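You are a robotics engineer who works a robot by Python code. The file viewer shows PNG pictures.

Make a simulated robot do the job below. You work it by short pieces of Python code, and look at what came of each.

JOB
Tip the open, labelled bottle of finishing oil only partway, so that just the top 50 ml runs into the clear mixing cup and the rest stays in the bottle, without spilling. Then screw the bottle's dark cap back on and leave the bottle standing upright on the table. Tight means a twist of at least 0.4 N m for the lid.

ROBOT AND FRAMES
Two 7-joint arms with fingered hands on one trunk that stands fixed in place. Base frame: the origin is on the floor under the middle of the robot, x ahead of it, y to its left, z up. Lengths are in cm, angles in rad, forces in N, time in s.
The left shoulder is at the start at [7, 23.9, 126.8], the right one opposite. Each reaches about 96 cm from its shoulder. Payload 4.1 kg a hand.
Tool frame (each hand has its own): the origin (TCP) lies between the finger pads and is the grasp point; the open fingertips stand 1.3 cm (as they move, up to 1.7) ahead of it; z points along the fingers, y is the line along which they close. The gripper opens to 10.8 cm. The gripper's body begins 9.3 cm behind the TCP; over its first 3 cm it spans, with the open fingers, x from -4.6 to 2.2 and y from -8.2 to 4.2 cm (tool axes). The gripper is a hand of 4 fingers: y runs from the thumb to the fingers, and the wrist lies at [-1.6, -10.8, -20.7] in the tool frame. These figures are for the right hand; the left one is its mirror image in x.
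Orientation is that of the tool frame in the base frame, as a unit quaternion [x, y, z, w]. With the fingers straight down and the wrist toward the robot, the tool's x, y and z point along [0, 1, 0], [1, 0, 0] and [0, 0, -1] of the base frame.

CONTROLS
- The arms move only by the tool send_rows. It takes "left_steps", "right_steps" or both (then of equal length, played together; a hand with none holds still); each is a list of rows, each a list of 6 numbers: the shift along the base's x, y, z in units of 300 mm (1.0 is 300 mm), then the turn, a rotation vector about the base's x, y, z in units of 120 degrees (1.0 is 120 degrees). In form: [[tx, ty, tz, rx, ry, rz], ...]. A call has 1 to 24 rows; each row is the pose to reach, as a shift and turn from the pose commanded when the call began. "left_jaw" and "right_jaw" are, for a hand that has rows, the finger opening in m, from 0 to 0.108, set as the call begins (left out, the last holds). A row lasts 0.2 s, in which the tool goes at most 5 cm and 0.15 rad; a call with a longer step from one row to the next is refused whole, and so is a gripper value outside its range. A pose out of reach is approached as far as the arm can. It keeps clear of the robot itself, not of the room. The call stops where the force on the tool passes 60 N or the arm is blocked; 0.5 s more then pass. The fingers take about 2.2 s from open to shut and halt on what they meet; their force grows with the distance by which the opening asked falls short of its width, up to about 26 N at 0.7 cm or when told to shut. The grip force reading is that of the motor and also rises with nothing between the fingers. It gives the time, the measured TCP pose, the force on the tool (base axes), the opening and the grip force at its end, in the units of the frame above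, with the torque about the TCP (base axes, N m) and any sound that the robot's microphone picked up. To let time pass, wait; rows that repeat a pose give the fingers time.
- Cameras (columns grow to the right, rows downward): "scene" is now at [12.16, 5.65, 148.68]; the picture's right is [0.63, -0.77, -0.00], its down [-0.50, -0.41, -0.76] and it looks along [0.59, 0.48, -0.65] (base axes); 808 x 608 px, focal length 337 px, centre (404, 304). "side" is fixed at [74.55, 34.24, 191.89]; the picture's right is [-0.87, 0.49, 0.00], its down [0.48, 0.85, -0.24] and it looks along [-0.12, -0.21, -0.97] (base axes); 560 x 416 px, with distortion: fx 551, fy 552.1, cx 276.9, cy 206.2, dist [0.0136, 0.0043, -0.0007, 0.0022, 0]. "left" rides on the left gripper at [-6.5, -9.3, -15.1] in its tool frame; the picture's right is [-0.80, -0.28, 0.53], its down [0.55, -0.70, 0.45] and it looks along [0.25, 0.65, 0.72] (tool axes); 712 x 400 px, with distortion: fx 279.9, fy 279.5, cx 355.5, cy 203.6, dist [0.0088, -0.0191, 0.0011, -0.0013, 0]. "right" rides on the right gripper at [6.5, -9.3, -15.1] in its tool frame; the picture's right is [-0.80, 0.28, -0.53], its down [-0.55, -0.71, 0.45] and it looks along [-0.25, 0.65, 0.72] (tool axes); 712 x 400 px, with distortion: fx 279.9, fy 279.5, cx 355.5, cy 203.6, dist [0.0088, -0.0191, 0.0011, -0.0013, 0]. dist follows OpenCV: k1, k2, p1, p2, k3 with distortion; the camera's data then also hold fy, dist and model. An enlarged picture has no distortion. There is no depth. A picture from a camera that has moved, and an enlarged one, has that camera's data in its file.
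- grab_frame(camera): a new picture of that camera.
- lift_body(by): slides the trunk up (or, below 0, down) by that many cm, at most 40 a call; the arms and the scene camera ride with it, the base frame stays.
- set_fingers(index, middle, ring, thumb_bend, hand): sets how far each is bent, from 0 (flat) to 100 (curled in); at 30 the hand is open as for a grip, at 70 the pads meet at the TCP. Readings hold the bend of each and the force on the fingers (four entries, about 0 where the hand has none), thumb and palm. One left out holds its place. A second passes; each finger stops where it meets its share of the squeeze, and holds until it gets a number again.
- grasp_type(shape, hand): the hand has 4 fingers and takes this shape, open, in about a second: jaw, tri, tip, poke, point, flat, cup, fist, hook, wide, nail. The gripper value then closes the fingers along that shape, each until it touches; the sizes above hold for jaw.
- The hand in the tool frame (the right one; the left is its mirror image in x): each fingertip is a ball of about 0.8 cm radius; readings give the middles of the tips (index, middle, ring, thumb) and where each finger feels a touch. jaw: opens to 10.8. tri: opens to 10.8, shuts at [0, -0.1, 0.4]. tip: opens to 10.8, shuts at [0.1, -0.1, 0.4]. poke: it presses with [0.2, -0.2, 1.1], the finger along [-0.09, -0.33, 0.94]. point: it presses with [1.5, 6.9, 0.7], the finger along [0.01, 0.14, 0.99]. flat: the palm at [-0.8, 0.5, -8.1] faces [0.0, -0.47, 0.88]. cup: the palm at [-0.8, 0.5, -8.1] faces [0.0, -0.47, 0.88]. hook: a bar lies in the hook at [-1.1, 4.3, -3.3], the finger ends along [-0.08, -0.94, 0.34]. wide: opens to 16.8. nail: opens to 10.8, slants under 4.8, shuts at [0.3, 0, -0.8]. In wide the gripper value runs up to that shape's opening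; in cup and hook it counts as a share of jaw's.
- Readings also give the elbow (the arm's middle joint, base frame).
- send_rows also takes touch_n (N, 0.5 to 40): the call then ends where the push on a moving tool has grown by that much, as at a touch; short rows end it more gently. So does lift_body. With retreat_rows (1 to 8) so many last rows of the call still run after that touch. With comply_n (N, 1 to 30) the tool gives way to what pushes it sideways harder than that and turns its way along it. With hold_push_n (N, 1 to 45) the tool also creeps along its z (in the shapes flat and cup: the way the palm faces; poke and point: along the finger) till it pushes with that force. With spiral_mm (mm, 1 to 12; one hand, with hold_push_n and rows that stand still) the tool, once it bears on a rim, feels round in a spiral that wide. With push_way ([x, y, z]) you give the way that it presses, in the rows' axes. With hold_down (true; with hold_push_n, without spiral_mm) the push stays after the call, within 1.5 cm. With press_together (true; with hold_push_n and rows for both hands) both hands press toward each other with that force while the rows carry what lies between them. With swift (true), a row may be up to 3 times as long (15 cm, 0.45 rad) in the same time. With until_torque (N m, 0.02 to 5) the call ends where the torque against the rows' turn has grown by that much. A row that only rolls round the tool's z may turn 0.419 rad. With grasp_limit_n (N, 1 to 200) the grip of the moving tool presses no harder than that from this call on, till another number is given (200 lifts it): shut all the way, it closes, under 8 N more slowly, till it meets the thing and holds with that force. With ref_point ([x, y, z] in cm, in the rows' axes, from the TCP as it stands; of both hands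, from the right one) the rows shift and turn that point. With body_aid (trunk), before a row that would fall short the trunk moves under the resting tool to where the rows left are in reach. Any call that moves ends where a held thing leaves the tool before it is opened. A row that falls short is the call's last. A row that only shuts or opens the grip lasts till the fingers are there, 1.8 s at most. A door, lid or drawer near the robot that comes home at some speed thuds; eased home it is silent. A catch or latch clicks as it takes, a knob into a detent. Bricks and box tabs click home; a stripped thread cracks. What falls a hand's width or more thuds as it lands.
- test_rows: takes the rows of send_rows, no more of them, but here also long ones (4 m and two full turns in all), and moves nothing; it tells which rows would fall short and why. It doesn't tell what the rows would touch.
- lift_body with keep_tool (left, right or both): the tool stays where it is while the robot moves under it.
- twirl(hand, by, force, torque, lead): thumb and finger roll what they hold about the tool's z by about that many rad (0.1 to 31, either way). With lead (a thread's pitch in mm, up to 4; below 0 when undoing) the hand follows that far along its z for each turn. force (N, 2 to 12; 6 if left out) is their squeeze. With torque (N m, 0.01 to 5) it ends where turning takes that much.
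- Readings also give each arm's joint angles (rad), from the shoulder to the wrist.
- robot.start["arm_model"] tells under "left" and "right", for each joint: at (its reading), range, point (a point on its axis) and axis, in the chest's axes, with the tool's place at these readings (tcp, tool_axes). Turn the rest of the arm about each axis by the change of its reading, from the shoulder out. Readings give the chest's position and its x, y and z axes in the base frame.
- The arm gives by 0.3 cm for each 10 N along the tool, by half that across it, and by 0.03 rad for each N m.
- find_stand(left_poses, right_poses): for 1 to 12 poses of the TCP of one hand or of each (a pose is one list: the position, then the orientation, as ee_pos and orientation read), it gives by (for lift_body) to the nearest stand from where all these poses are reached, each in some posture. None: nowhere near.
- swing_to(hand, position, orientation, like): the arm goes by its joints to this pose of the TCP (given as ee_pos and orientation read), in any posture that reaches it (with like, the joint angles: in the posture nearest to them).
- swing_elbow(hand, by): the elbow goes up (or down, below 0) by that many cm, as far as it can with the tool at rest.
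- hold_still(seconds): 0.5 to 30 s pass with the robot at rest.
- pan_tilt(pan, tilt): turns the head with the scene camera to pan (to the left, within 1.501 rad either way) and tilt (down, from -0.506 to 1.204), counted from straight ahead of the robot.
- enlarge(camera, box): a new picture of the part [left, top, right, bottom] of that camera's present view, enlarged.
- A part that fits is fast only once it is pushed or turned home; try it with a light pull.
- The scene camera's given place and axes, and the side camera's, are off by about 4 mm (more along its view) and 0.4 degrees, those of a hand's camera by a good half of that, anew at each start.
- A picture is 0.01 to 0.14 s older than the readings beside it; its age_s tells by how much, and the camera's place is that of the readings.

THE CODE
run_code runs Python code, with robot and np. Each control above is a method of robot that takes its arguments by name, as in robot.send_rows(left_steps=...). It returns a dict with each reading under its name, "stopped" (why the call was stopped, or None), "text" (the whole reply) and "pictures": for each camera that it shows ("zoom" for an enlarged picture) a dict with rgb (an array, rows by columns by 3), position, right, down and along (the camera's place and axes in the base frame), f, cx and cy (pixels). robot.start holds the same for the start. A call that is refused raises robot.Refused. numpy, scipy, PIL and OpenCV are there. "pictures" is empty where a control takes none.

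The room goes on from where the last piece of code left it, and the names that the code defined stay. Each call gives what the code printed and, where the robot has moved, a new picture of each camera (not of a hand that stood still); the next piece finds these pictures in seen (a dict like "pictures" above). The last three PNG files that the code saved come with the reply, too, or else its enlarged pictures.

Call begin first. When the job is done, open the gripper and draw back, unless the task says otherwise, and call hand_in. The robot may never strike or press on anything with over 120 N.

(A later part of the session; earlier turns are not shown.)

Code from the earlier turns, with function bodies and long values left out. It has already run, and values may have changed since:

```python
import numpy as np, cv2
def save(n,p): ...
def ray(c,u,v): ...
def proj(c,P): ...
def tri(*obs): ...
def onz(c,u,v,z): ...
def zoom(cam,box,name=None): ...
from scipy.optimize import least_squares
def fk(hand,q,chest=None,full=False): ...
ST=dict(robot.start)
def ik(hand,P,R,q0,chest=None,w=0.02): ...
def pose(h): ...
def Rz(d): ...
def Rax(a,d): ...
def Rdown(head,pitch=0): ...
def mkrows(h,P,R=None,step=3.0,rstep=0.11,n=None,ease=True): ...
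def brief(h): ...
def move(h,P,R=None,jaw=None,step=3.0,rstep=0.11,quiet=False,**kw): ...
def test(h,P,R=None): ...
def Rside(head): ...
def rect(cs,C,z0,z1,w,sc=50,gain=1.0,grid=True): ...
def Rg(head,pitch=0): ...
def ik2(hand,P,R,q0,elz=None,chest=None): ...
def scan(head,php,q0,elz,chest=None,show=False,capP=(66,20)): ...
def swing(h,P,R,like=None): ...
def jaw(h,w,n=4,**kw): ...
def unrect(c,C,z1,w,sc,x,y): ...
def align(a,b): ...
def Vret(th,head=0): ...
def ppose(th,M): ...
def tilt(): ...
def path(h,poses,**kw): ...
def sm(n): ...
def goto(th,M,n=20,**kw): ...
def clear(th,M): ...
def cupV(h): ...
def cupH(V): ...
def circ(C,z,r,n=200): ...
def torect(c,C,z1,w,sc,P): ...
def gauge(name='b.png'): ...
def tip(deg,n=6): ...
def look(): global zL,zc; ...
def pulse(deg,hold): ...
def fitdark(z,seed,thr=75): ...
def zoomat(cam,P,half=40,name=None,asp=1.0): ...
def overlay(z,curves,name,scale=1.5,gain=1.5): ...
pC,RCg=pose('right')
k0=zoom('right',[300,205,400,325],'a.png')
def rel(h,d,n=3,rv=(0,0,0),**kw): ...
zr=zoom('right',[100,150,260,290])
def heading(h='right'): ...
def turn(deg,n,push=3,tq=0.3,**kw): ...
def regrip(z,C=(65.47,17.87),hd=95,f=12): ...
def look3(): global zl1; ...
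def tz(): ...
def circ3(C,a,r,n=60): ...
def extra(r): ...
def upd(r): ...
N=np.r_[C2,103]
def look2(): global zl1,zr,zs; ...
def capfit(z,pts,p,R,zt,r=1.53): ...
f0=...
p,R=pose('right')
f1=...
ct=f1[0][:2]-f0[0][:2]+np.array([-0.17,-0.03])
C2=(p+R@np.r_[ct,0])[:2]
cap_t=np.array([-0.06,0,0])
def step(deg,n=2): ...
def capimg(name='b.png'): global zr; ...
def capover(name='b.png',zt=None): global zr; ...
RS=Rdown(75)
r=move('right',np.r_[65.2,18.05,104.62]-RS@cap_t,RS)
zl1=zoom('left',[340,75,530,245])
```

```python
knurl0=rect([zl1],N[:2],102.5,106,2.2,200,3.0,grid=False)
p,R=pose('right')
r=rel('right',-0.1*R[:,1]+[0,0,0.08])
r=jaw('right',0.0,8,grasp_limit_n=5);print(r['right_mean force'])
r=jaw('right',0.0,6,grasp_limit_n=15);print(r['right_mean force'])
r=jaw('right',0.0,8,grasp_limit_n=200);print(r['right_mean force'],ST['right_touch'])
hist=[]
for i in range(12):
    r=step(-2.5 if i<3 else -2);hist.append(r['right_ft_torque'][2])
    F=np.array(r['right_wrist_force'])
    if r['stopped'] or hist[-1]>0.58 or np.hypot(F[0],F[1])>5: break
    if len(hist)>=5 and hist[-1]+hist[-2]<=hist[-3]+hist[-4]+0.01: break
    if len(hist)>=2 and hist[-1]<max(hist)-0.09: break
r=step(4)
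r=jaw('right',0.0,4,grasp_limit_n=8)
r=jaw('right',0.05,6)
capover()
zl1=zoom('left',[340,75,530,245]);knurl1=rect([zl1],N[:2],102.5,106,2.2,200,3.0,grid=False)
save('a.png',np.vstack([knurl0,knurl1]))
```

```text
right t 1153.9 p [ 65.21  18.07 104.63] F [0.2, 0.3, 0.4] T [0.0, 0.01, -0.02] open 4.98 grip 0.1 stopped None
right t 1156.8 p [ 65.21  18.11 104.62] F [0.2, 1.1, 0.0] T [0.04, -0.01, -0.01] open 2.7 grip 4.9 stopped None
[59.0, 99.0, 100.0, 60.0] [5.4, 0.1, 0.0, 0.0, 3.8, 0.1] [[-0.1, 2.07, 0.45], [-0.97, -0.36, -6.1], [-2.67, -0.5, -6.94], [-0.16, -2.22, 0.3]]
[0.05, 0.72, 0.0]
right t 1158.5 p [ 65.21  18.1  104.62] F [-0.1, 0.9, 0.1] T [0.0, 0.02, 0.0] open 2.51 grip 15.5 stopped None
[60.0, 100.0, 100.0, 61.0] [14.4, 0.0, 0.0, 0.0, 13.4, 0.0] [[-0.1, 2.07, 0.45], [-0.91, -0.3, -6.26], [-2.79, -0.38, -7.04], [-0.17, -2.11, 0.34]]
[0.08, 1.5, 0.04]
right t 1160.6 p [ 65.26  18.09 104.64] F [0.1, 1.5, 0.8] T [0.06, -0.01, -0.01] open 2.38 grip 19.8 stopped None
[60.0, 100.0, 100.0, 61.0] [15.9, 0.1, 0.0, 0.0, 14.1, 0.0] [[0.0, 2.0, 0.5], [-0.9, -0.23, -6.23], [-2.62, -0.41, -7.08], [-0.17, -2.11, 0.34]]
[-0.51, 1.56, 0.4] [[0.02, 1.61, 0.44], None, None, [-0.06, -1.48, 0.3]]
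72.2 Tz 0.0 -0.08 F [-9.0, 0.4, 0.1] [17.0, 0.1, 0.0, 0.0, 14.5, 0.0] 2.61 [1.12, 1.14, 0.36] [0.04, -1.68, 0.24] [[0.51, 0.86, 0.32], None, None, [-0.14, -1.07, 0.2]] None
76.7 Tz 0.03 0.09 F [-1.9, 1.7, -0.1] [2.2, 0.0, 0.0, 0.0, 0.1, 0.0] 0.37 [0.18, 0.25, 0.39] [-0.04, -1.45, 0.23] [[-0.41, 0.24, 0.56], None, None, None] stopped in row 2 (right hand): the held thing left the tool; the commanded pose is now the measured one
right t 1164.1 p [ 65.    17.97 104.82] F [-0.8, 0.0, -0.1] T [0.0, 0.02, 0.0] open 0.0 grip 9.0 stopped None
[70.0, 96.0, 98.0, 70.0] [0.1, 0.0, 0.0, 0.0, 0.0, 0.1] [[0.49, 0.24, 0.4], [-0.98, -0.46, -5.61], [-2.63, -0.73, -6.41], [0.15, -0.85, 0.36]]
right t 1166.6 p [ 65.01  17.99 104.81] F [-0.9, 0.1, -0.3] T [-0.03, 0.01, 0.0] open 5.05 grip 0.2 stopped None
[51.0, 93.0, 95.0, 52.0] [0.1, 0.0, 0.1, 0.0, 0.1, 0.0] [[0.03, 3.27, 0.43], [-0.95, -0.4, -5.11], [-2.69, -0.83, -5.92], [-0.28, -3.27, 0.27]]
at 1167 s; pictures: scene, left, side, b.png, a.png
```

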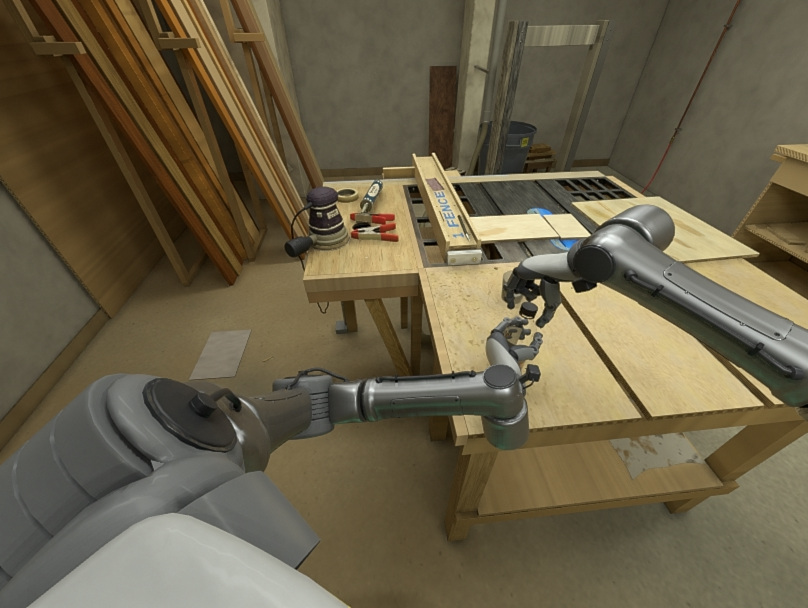

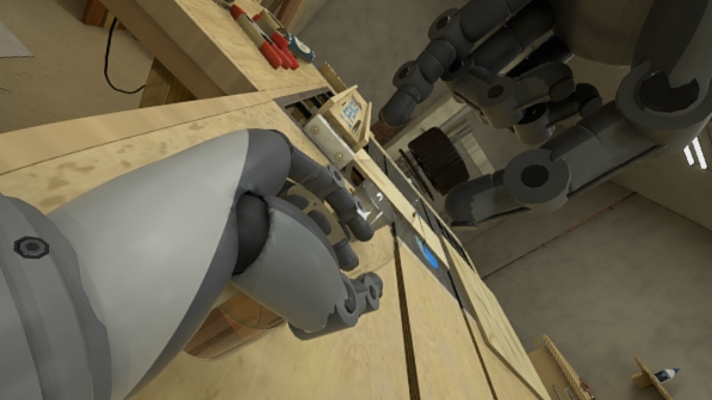

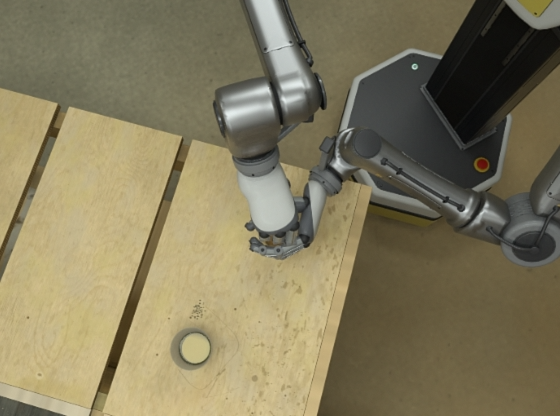

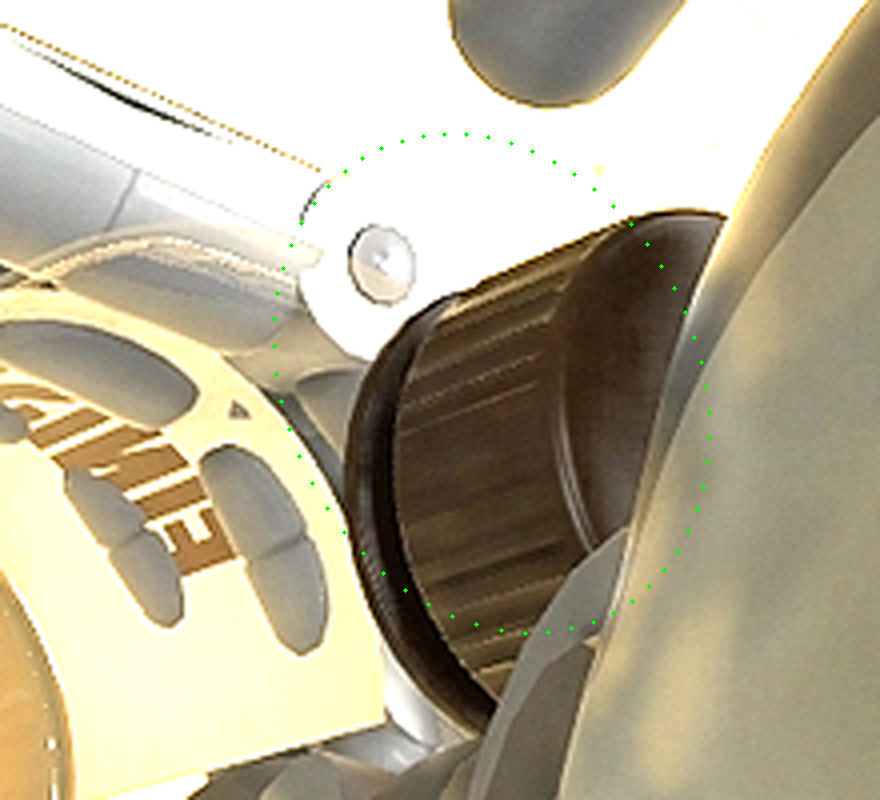

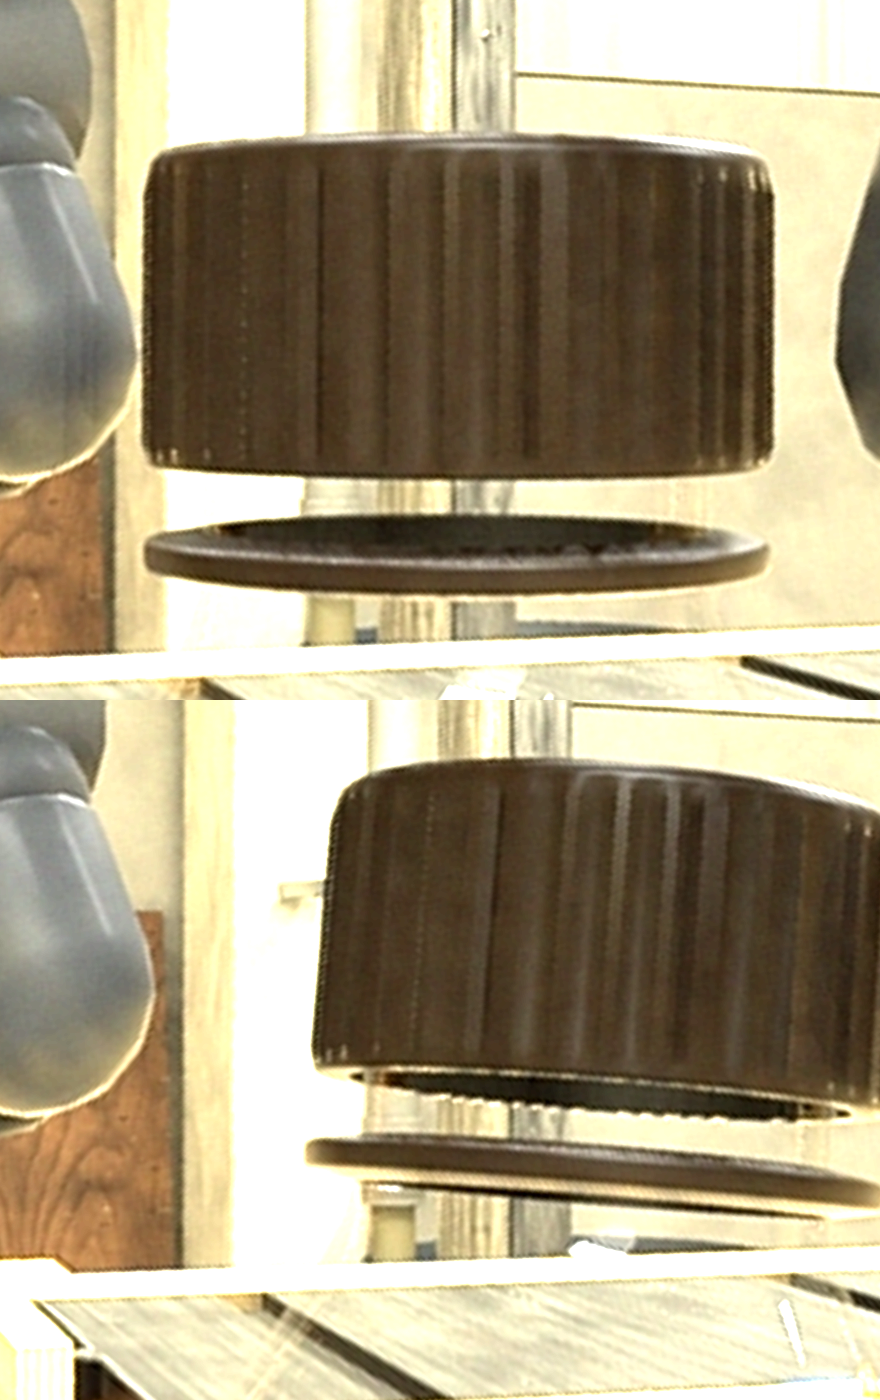

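```python
r=jaw('right',0.075,5)
r=rel('right',[0,0,7],8)
r=move('right',[74,0,112],Rdown(60),step=1.5)
r=upd(robot.hold_still(seconds=1));print(r['left_mean force'],r['left_ft_torque'])
r=rel('left',[0,0,0.3],4)
r=jaw('left',0.0,6,grasp_limit_n=8)
r=jaw('left',0.0,6,grasp_limit_n=2)
r=jaw('left',0.085,8)
r=upd(robot.hold_still(seconds=2))
t3=zoom('side',[225,180,335,285],'b.png');t1=zoomat('right',[65.2,18,97],75,'c.png');t2=zoom('left',[340,95,510,225],'a.png')
```

```text
right t 1168.7 p [ 65.01  17.99 104.81] F [0.2, 0.1, 0.2] T [-0.02, -0.06, -0.01] open 7.33 grip 0.1 stopped None
[42.0, 93.0, 95.0, 43.0] [0.0, 0.0, 0.0, 0.0, 0.0, 0.0] [[-0.04, 4.48, 0.42], [-0.95, -0.4, -5.11], [-2.69, -0.83, -5.92], [-0.49, -4.5, 0.24]]
right t 1170.8 p [ 64.86  18.07 111.68] F [0.6, -0.3, 0.0] T [0.01, 0.02, -0.02] open 7.33 grip 0.1 stopped None
right t 1174.2 p [ 74.19  -0.09 112.04] F [0.3, -0.1, -1.0] T [-0.01, -0.02, -0.02] open 7.33 grip 0.0 stopped None
[-0.46, 0.7, 1.16] [0.04, 0.04, -0.03]
left t 1176.5 p [69.62 16.74 97.11] F [0.7, 0.4, -1.6] T [-0.02, -0.03, -0.01] open 2.7 grip 25.2 stopped None
left t 1178.2 p [69.61 16.74 97.12] F [0.0, -0.5, -0.7] T [0.01, -0.06, 0.01] open 2.7 grip 8.2 stopped None
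[57.0, 68.0, 62.0, 60.0] [3.8, 4.6, 0.1, 0.0, 8.0, 0.0] [[-0.86, 2.6, 0.3], [1.02, 1.04, 0.29], [2.81, 1.81, -0.16], [0.06, -1.86, 0.27]]
left t 1179.9 p [69.61 16.74 97.11] F [0.5, -0.6, 0.0] T [-0.01, -0.05, -0.05] open 2.79 grip 1.5 stopped None
[54.0, 67.0, 62.0, 59.0] [1.0, 1.4, 0.0, 0.0, 2.3, 0.0] [[-0.84, 2.96, 0.43], [0.96, 1.23, 0.41], [2.82, 1.82, 0.0], [0.13, -2.15, 0.29]]
left t 1183.1 p [69.6  16.73 97.14] F [0.1, -0.1, 0.4] T [0.0, 0.0, 0.0] open 8.75 grip 0.1 stopped None
[38.0, 39.0, 39.0, 37.0] [0.1, 0.0, 0.1, 0.0, 0.0, 0.0] [[-0.76, 4.99, 0.4], [0.83, 4.96, 0.43], [2.77, 5.06, 0.17], [0.65, -5.17, 0.37]]
at 1185 s; pictures: scene, right, left, side, b.png, c.png, a.png
```

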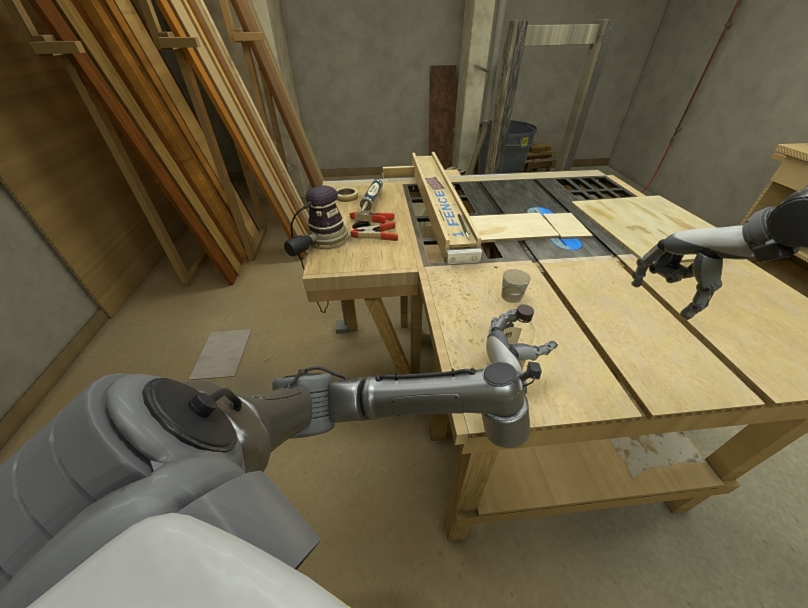

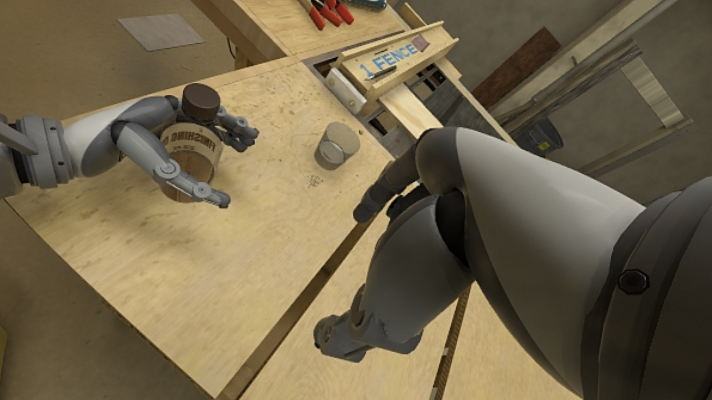

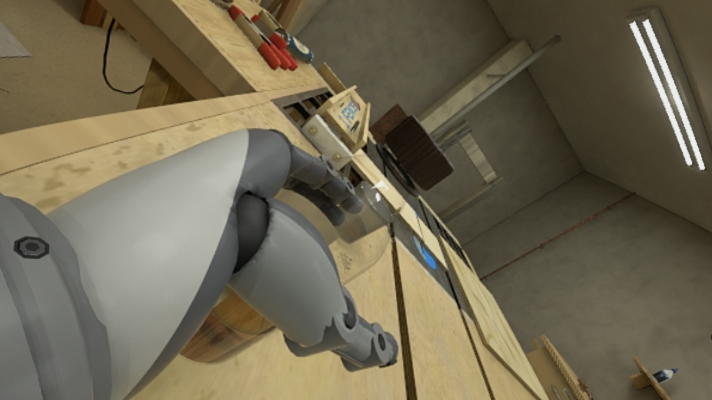

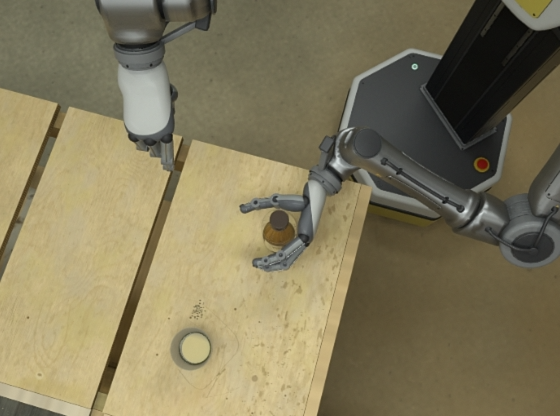

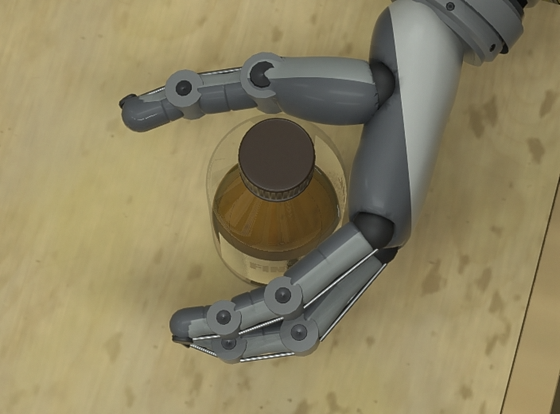

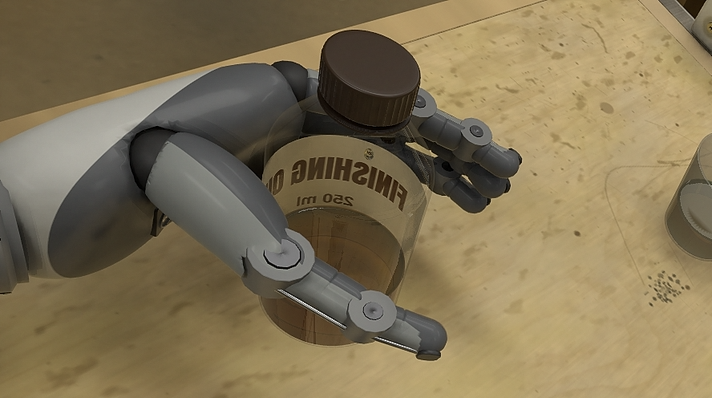

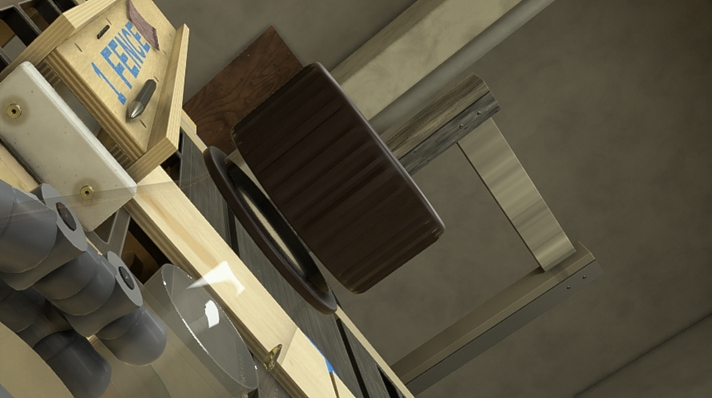

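```python
p,R=pose('left')
r=rel('left',np.array([0,0,-0.7])-0.15*R[:,1],4)
r=jaw('left',0.0,12,grasp_limit_n=5);print(ST.get('left_touch'),r['left_mean force'])
r=jaw('left',0.0,6,grasp_limit_n=14)
r=jaw('left',0.0,8,grasp_limit_n=25);print(ST.get('left_touch'),r['left_mean force'])
r=rel('left',[0,0,-0.25],4);r=upd(robot.hold_still(seconds=2));print(r['left_mean force'],r['left_ft_torque'])
def RsideR(head,pitch=0):
    z=np.array([np.cos(np.radians(head)),np.sin(np.radians(head)),0]);x=np.array([0,0,1.]);R=np.stack([x,np.cross(z,x),z],1)
    return Rax(R[:,1],-pitch)@R
print(RsideR(135,5)[:,2])
Cc=np.array([64.8,18.0,104.3])
for q0 in ([1.0,0.5,-1.0,1.3,0.5,-1.0,-1.5],[1.0,0.5,-1.0,1.3,-2.3,1.0,0.5],[1.0,0.5,-1.0,1.3,2,-1.0,-2.5],[1.0,0.5,-1.0,1.3,-1,1.0,0.5]):
    q=np.array(q0);print('--')
    for hd in (150,135,120,105):
        R=RsideR(hd);P=Cc-R@np.array([-2.8,1.3,-5.9])
        q,e=ik2('right',P,R,q,elz=110);pts=fk('right',q,None,True)[2]
        print(hd,q.round(2),round(e,2),pts[3].round(0),pts[5].round(0))
```

```text
left t 1186.2 p [69.69 16.59 96.44] F [0.0, -0.1, 1.4] T [0.0, 0.0, 0.0] open 8.75 grip 0.0 stopped None
left t 1191.3 p [69.69 16.58 96.43] F [0.0, -0.1, 0.3] T [-0.01, 0.01, 0.02] open 2.63 grip 4.7 stopped None
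[57.0, 69.0, 63.0, 59.0] [2.1, 2.9, 0.0, 0.0, 5.4, 0.0] [[-0.81, 2.56, 0.36], [1.0, 0.94, 0.4], [2.75, 1.8, -0.02], [0.13, -2.08, 0.18]]
[[-1.11, 3.01, -5.39], [0.92, 3.08, -4.78], None, [-0.06, -2.95, -4.19]] [0.0, -0.06, 0.06]
left t 1193.0 p [69.69 16.59 96.42] F [-0.2, -0.3, -0.4] T [0.0, -0.05, -0.02] open 2.54 grip 14.1 stopped None
[60.0, 70.0, 66.0, 59.0] [9.3, 8.8, 1.6, 0.0, 20.1, 0.0] [[-0.87, 2.18, 0.31], [0.9, 0.63, 0.32], [2.7, 1.55, 0.0], [-0.01, -1.78, 0.1]]
left t 1195.1 p [69.7  16.59 96.43] F [0.0, 0.7, 0.0] T [0.02, -0.03, 0.0] open 2.34 grip 24.5 stopped None
[63.0, 71.0, 69.0, 59.0] [19.6, 12.3, 4.1, 0.0, 36.3, 0.0] [[-0.74, 2.09, 0.23], [0.95, 0.53, 0.21], [2.8, 1.23, -0.18], [0.01, -1.63, 0.08]]
[[-1.11, 3.13, -5.14], [0.95, 3.1, -4.81], [3.2, 2.97, -4.93], [-0.01, -2.67, -3.27]] [0.35, 0.15, -0.09]
left t 1196.4 p [69.5  16.67 96.5 ] F [1.3, 0.6, 6.1] T [0.16, 0.23, 0.0] open 2.39 grip 25.1 stopped None
[0.84, -0.42, 6.26] [0.2, 0.16, 0.0]
[-0.704  0.704 -0.087]
--
150 [ 1.07  0.04 -0.46  0.82  2.1  -1.38  0.14] 0.0 [ 42. -17. 110.] [ 72.   0. 105.]
135 [ 1.05  0.26 -0.85  1.16  2.41 -0.82  0.16] 0.0 [ 43. -25. 110.] [ 67.  -1. 105.]
120 [ 1.03  0.36 -1.    1.42  2.35 -0.35  0.29] 0.0 [ 43. -29. 110.] [ 62.  -1. 105.]
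105 [ 1.11  0.41 -1.16  1.51  2.84  0.05 -0.1 ] 0.0 [ 44. -30. 113.] [ 57.   1. 105.]
--
150 [ 1.45  0.11 -1.64  0.48 -2.84 -1.36 -0.31] 0.01 [ 46. -15. 121.] [ 72.   0. 105.]
135 [ 1.4   0.32 -1.53  0.94 -2.84 -0.87 -0.41] 0.01 [ 47. -23. 121.] [ 67.  -1. 105.]
120 [ 1.29  0.41 -1.38  1.2  -2.84 -0.45 -0.51] 0.0 [ 46. -28. 119.] [ 62.  -1. 105.]
105 [ 1.12  0.41 -1.17  1.38 -2.84 -0.07 -0.69] 0.0 [ 44. -30. 113.] [ 57.   1. 105.]
--
150 [ 1.08  0.05 -0.48  0.82  2.12 -1.37  0.14] 0.0 [ 43. -18. 110.] [ 72.   0. 105.]
135 [ 1.05  0.26 -0.85  1.16  2.41 -0.82  0.16] 0.0 [ 43. -25. 110.] [ 67.  -1. 105.]
120 [ 1.03  0.36 -1.    1.42  2.35 -0.35  0.29] 0.0 [ 43. -29. 110.] [ 62.  -1. 105.]
105 [ 1.11  0.41 -1.16  1.51  2.84  0.05 -0.1 ] 0.0 [ 44. -30. 113.] [ 57.   1. 105.]
--
150 [ 1.11 -0.01 -0.85  0.4  -0.64  1.43  2.86] 0.0 [ 42. -15. 110.] [ 72.   0. 105.]
135 [ 1.08  0.26 -1.28  0.97 -0.12  0.83  2.75] 0.0 [ 43. -25. 110.] [ 67.  -1. 105.]
120 [ 1.05  0.36 -1.35  1.33  0.29  0.36  2.39] 0.0 [ 43. -29. 110.] [ 62.  -1. 105.]
105 [ 0.84  0.27 -1.1   1.45  0.05  0.    2.38] 0.0 [ 38. -27. 103.] [ 57.   1. 105.]
at 1198 s; pictures: scene, left, side
```

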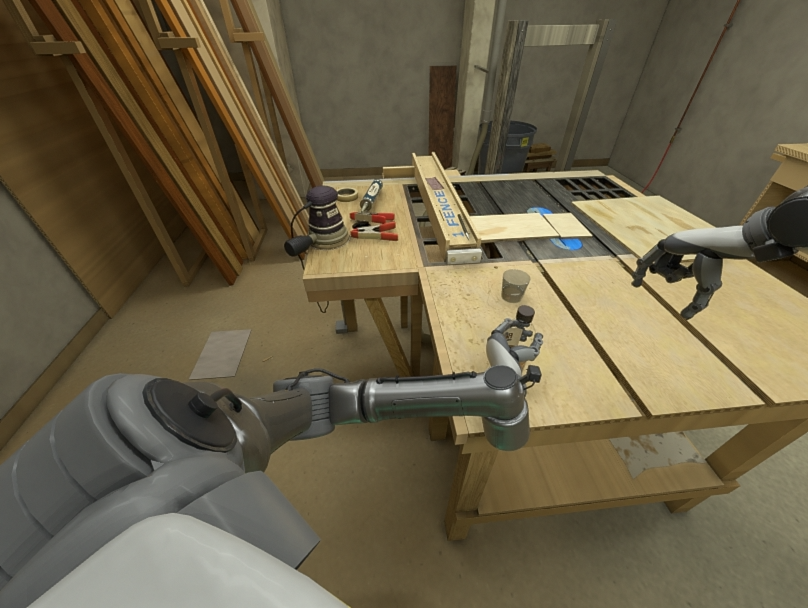

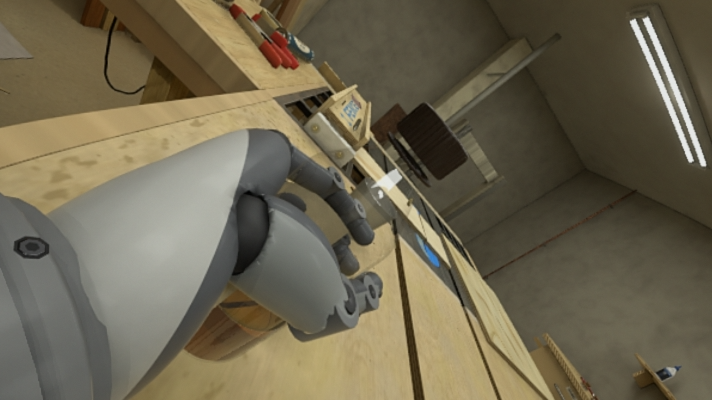

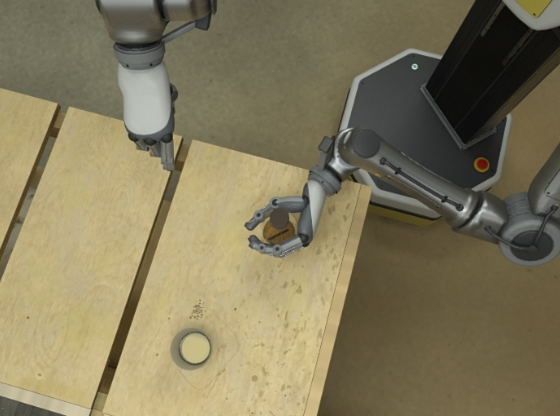

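```python
r=move('right',[72,2,121],Rdown(60),step=2)
r=upd(robot.grasp_type(shape='jaw',hand='right'))
RH=RsideR(132);PH_=Cc-RH@np.array([-2.8,1.3,-5.9])
print(PH_)
test('right',PH_+[0,0,12],RH)
q,e=ik2('right',PH_+[0,0,12],RH,np.array([1.05,0.26,-0.85,1.16,2.41,-0.82,0.16]),elz=113);print(q,e)
swing('right',PH_+[0,0,12],RH,q)
```

```text
right t 1200.7 p [ 71.81   2.11 121.12] F [0.2, 0.4, -0.5] T [0.0, -0.02, 0.01] open 7.33 grip 0.1 stopped None
[ 59.886  21.515 107.1  ]
every row is in reach
right fingertips at the last pose, as now bent (base frame): [[63.8, 25.7, 119.8], [63.7, 25.6, 118.0], [64.0, 25.4, 116.2], [55.3, 17.6, 118.3]]
[ 1.084  0.322 -0.749  1.436  2.13  -0.699  0.572] 3.0413197159567947e-05
right t 1203.5 p [ 59.9   21.61 119.06] F [-0.1, 0.4, -0.3] T [0.04, -0.01, 0.01] open 10.56 grip 0.1 stopped None
[1.299, 0.457, -1.058, 1.374, 2.714, -0.565, 0.216] [46.44, -29.26, 120.92]
at 1204 s; pictures: scene, right, side
```

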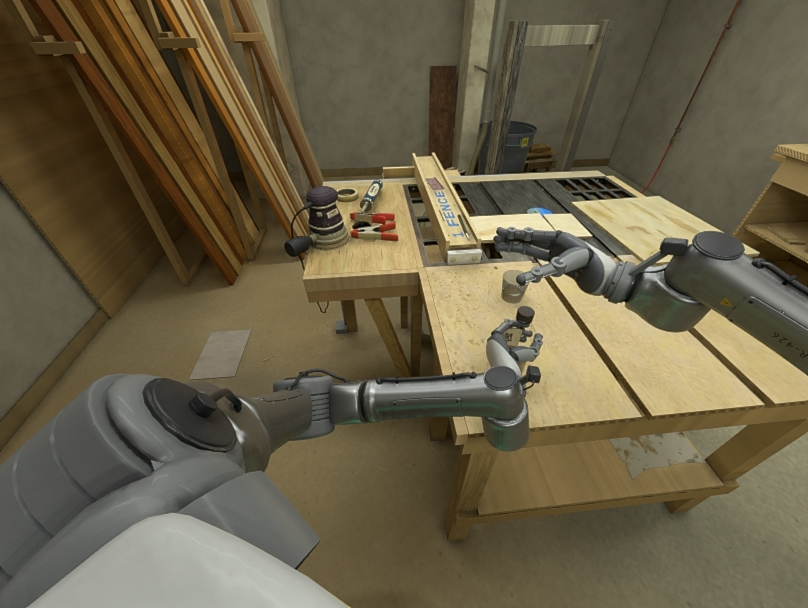

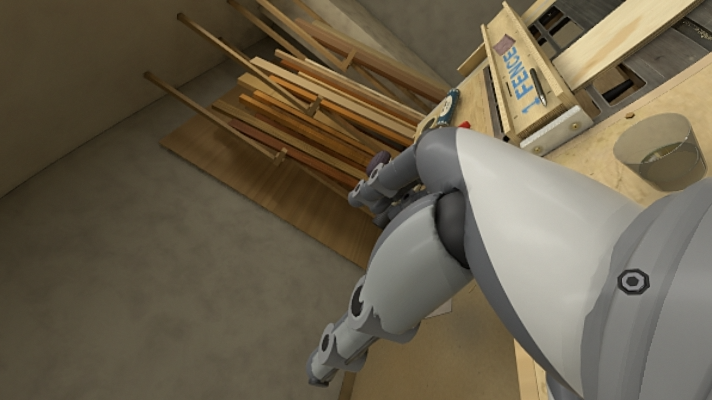

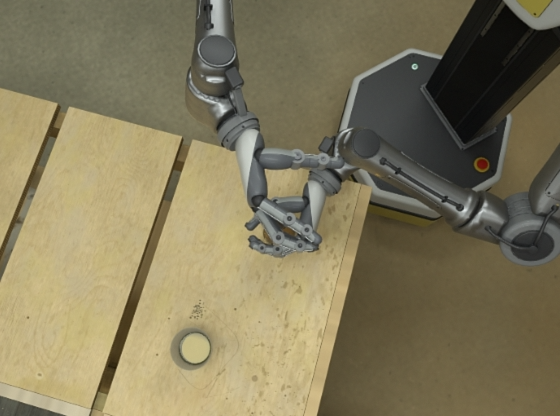

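```python
def plan_view(xt=0.9,sc=30,circles=(),label=''):
    p,R=pose('right');z=zoomat('side',p+R@np.array([0,0,-5]),72)
    ys=np.arange(-8,9,1/sc);zs=np.arange(3,-12,-1/sc);Y,Z=np.meshgrid(ys,zs)
    P=p+xt*R[:,0]+Y[...,None]*R[:,1]+Z[...,None]*R[:,2]
    uv=proj(z,P.reshape(-1,3)).reshape(Y.shape+(2,)).astype(np.float32)
    im=np.clip(cv2.remap(z['rgb'],uv[...,0],uv[...,1],cv2.INTER_CUBIC)*1.5,0,255).astype(np.uint8)
    f=lambda y,zz:(int((y+8)*sc),int((3-zz)*sc))
    for y in range(-8,9,2):
        for zz in range(-12,3,2): cv2.circle(im,f(y,zz),1,(0,255,255),-1)
    cv2.circle(im,f(0,0),3,(0,255,0),-1)
    for t in (ST['right_fingertips'][0],ST['right_fingertips'][3]): cv2.circle(im,f(t[1],t[2]),3,(255,0,0),-1)
    for c in circles: cv2.circle(im,f(*c),int(1.57*sc),(255,0,255),1)
    cv2.putText(im,label,(5,20),0,0.7,(255,255,255),2)
    return im
ims=[]
for b,t in ((60,30),(72,30),(80,30),(88,30)):
    r=upd(robot.set_fingers(index=b,middle=b,ring=b,thumb_bend=t,hand='right'));r=upd(robot.hold_still(seconds=1));print(b,ST['right_fingertips'])
    ims.append(plan_view(circles=[(1.3,-5.9)],label=str(b)))
save('a.png',np.vstack([np.hstack(ims[:2]),np.hstack(ims[2:])]))
ims=[]
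r=upd(robot.grasp_type(shape='hook',hand='right'));print(ST['right_fingertips']);ims.append(plan_view(circles=[(1.3,-5.9)],label='hook'))
for w in (0.06,0.03,0.0):
    r=jaw('right',w,6);ims.append(plan_view(circles=[(1.3,-5.9)],label='hook %.2f'%w))
save('b.png',np.vstack([np.hstack(ims[:2]),np.hstack(ims[2:])]))
```

```text
60 [[0.96, 3.13, 0.72], [-0.91, 2.87, 0.51], [-2.8, 2.47, 0.03], [-0.69, -6.13, 0.3]]
72 [[0.84, 0.16, 0.2], [-0.98, 0.24, 0.09], [-2.74, 0.29, -0.3], [-0.69, -6.13, 0.3]]
80 [[0.61, -0.63, -0.36], [-1.08, -0.86, -1.32], [-2.76, -1.15, -1.73], [-0.69, -6.13, 0.3]]
88 [[0.48, -1.33, -1.54], [-1.07, -1.6, -3.03], [-2.71, -1.95, -3.62], [-0.69, -6.13, 0.3]]
[[0.86, 5.24, -1.26], [-1.1, 4.27, -0.91], [-3.1, 3.58, -1.64], [1.17, 4.4, -2.07]]
right t 1217.7 p [ 59.91  21.59 119.05] F [0.3, 0.9, -1.0] T [-0.02, -0.02, 0.01] open 2.51 grip 0.1 stopped None
[44.0, 80.0, 81.0, 78.0] [0.0, 0.0, 0.1, 0.0, 0.0, 0.0] [[0.85, 5.03, -1.58], [-1.0, 1.08, -3.21], [-2.91, 0.69, -3.92], [1.2, 4.33, -2.04]]
right t 1224.2 p [ 59.91  21.59 119.05] F [0.4, 0.3, -0.1] T [0.05, 0.01, 0.0] open 1.48 grip 7.9 stopped None
[46.0, 94.0, 93.0, 81.0] [0.0, 0.1, 0.1, 0.0, 0.0, 0.0] [[0.52, 4.87, -1.9], [-1.1, 0.85, -5.65], [-2.87, 0.36, -6.02], [1.1, 4.36, -2.21]]
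right t 1230.7 p [ 59.91  21.59 119.05] F [-0.5, -1.5, -0.2] T [0.02, -0.03, -0.04] open 1.37 grip 7.8 stopped None
[46.0, 100.0, 94.0, 81.0] [0.0, 0.0, 0.0, 0.0, 0.1, 0.1] [[0.52, 4.87, -1.9], [-1.08, 0.17, -6.28], [-2.88, 0.45, -6.03], [1.1, 4.36, -2.21]]
at 1232 s; pictures: scene, right, side, a.png, b.png
```

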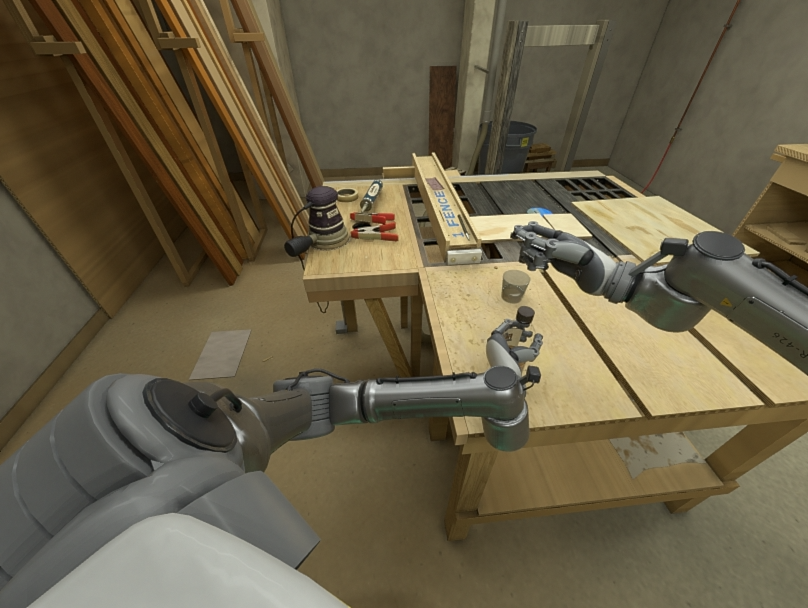

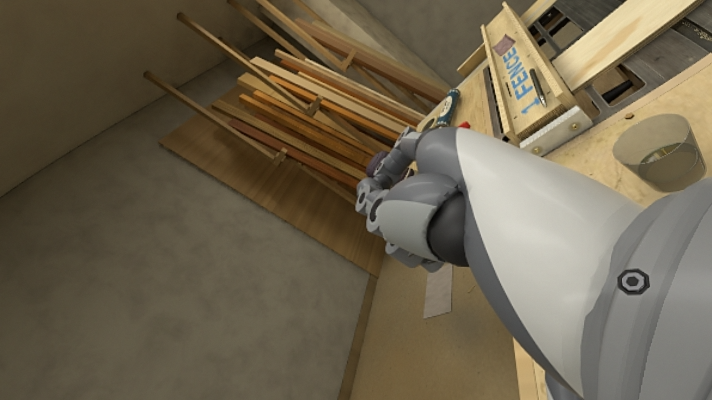

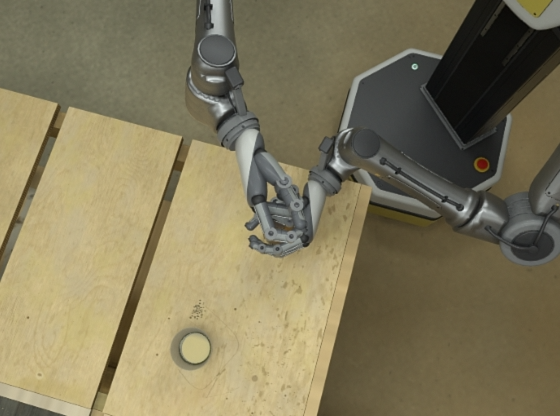

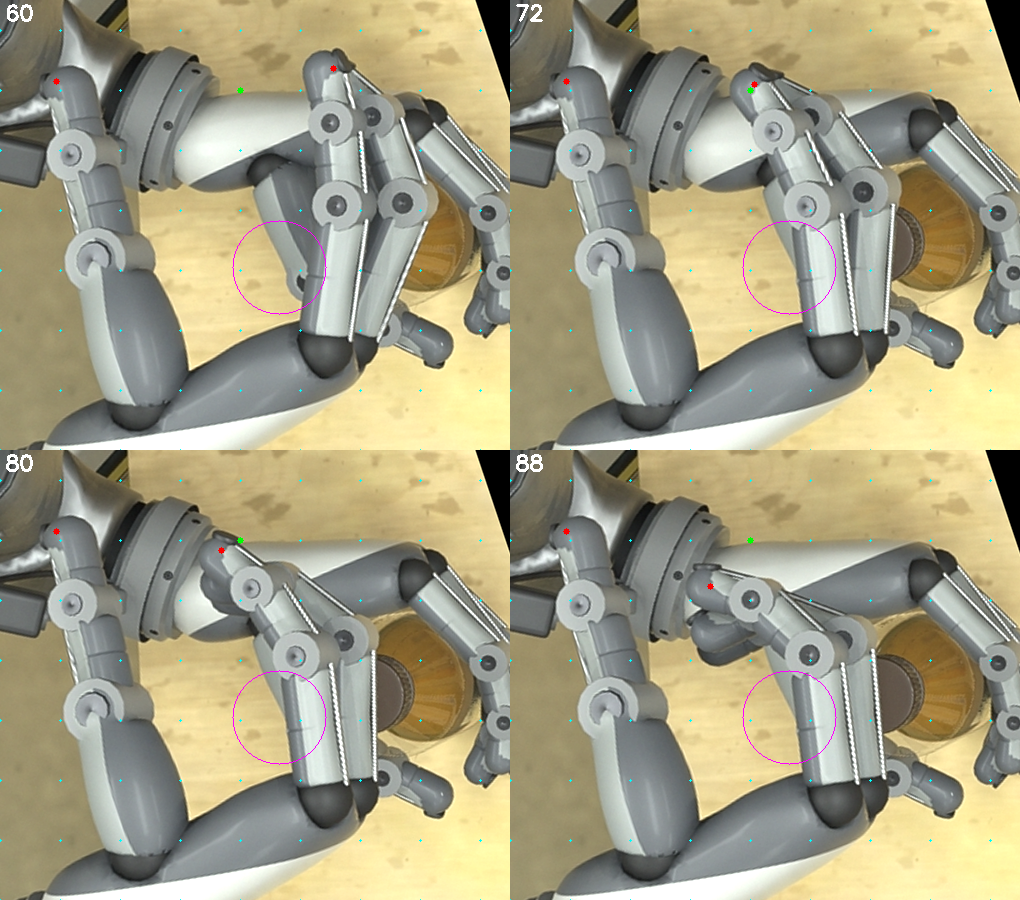

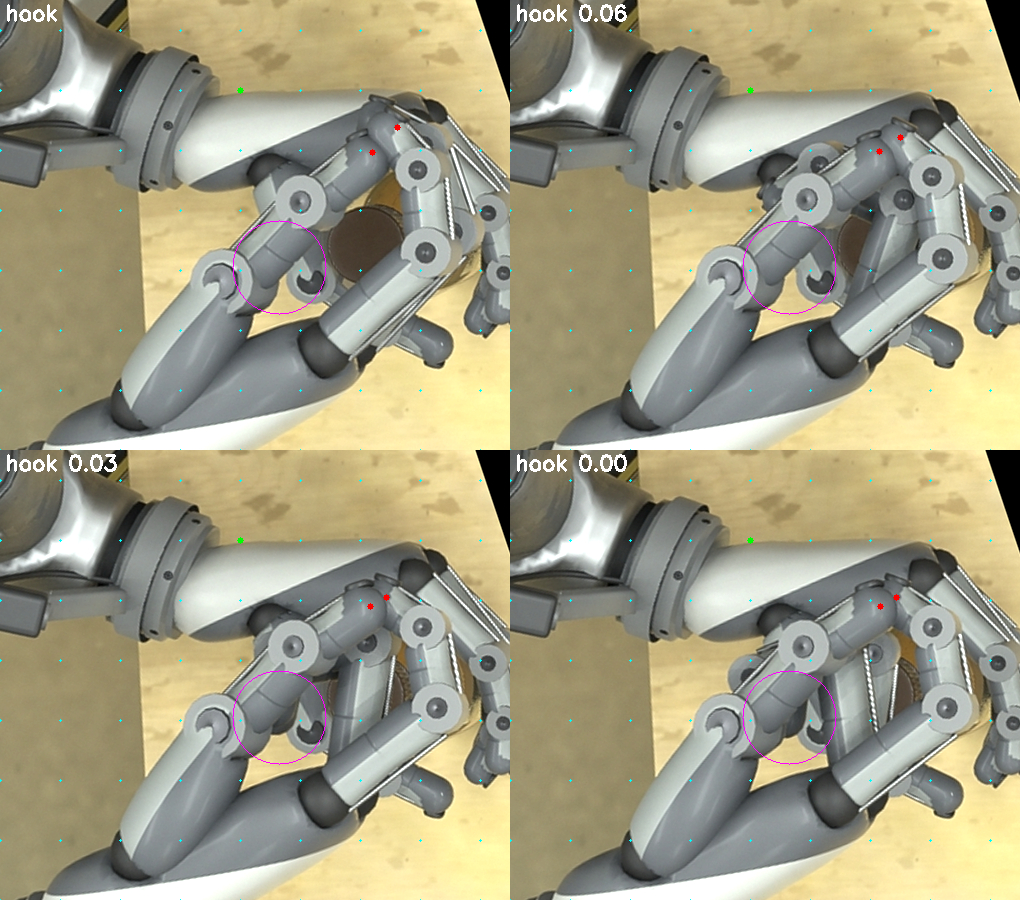

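```python
r=jaw('right',0.108,8)
r=upd(robot.grasp_type(shape='hook',hand='right'));print(ST['right_fingertips'])
t2=zoom('left',[340,75,530,245]);t4=zoomat('scene',[65,18,104],26);t3=zoomat('side',[65,18,104],35,'c.png')
N=np.array([65.0,18.0,103])
save('a.png',rect([t2],N[:2],101.5,107.5,4.5,100,2.5));save('b.png',rect([t4],N[:2],100,108,5,80,1.8))
print(t2['position'])
```

```text
right t 1236.4 p [ 59.91  21.59 119.05] F [0.3, 0.6, 1.3] T [0.04, -0.01, 0.01] open 3.99 grip 0.1 stopped None
[45.0, 52.0, 58.0, 77.0] [0.0, 0.1, 0.0, 0.0, 0.0, 0.1] [[0.41, 4.97, -1.58], [-1.09, 4.01, -1.01], [-2.98, 3.3, -1.67], [1.23, 4.36, -2.01]]
[[0.41, 4.97, -1.58], [-1.09, 4.01, -1.01], [-2.98, 3.3, -1.67], [1.23, 4.36, -2.01]]
[ 53.32  11.55 104.29]
at 1237 s; pictures: scene, right, side, c.png, a.png, b.png
```

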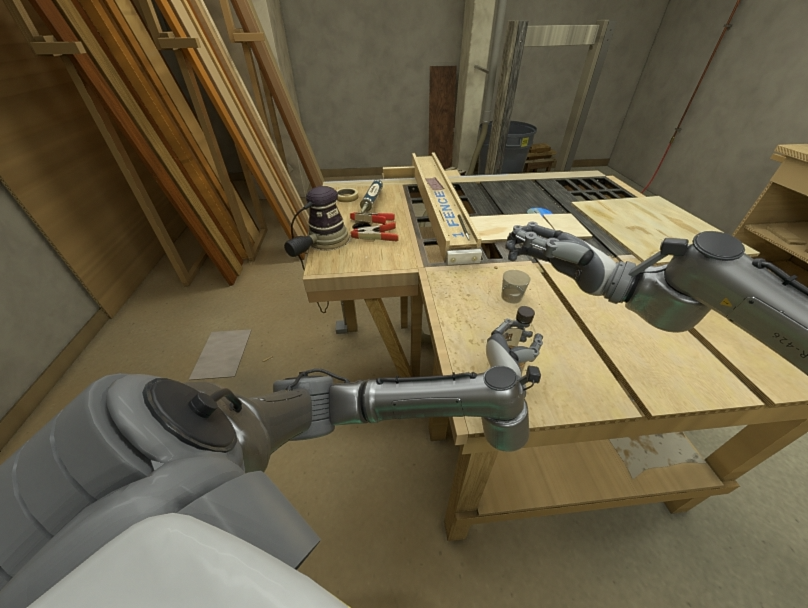

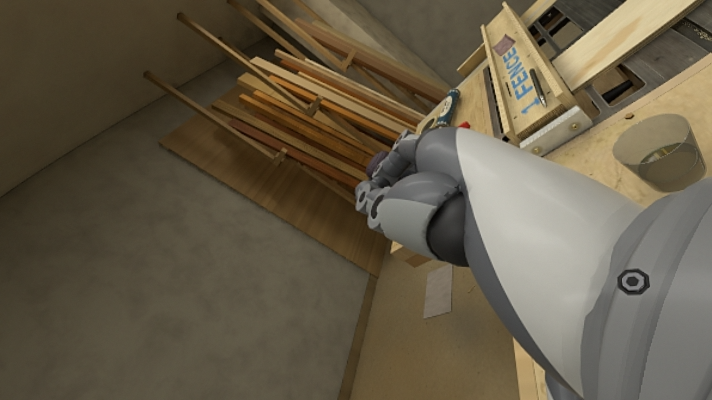

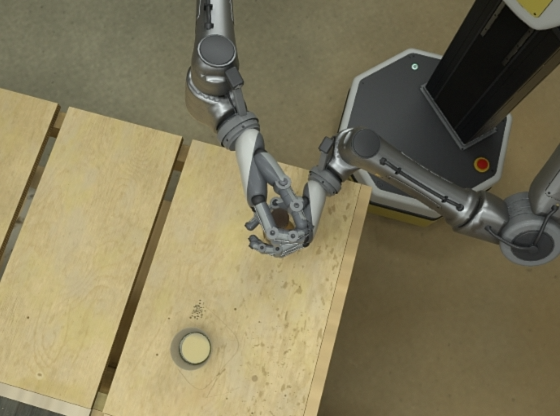

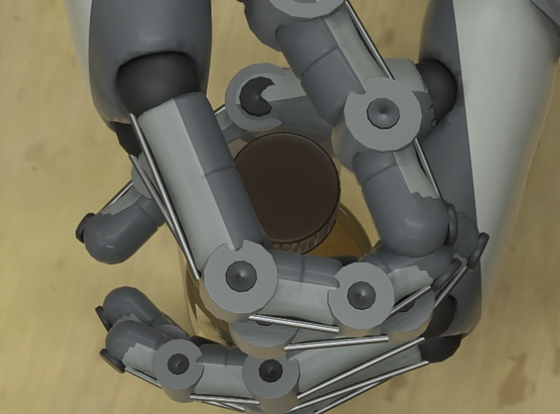

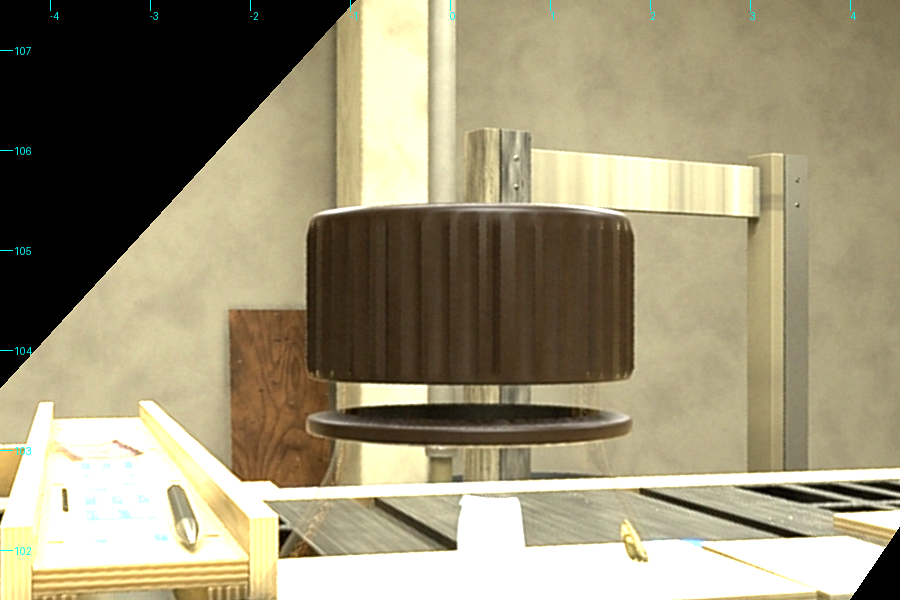

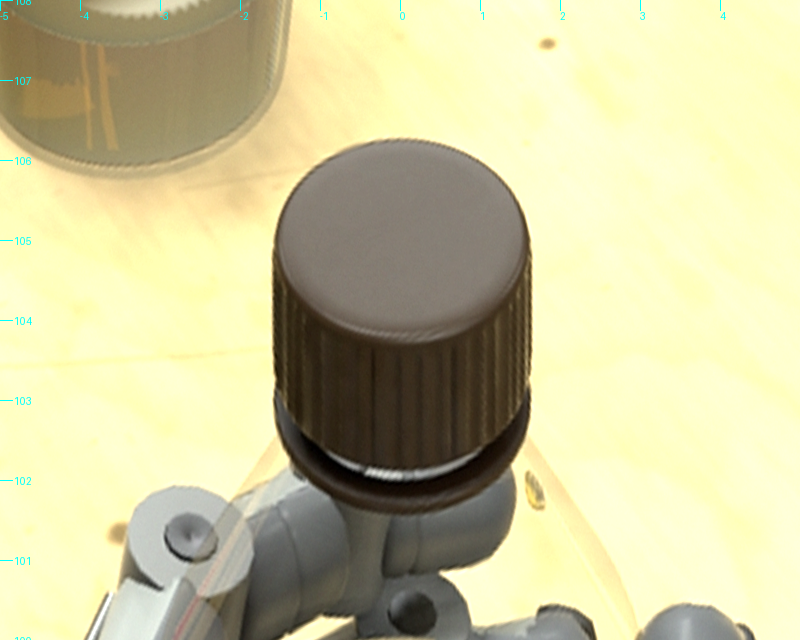

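```python
capk0=t2
Cc=np.array([64.82,17.85,104.28])
RH=RsideR(132)
Pd=Cc-RH@np.array([-2.85,2.3,-4.9]);print(Pd)
test('right',Pd,RH)
r=move('right',Pd+[0,0,4],RH,step=1.0,touch_n=3)
r=move('right',Pd+[0,0,2.2],RH,step=0.4,touch_n=2.5);print(ST['right_joint angles'],ST['right_elbow'])
def look4():
    global t2,t3,t4
    t2=zoom('left',[300,20,600,270]);save('a.png',rect([t2],Cc[:2],100,109,6,80,2.2))
    t4=zoomat('scene',Cc+[0,0,1],40,'b.png');t3=zoomat('side',Cc,45,'c.png')
look4()
```

```text
[ 59.832  19.952 107.13 ]
every row is in reach
right fingertips at the last pose, as now bent (base frame): [[64.5, 22.0, 107.6], [63.5, 21.7, 106.1], [63.4, 20.8, 104.2], [64.3, 21.3, 108.4]]
right t 1241.1 p [ 59.73  19.94 111.11] F [-0.8, 1.0, -0.1] T [-0.03, 0.03, -0.03] open 3.99 grip 0.2 stopped None
right t 1242.6 p [ 59.89  19.91 109.32] F [-0.2, 0.2, 0.4] T [0.04, 0.02, 0.04] open 3.99 grip 0.1 stopped None
[1.038, 0.354, -0.883, 1.321, 2.409, -0.7, 0.234] [42.81, -28.44, 110.99]
at 1243 s; pictures: scene, right, side, a.png, b.png, c.png
```

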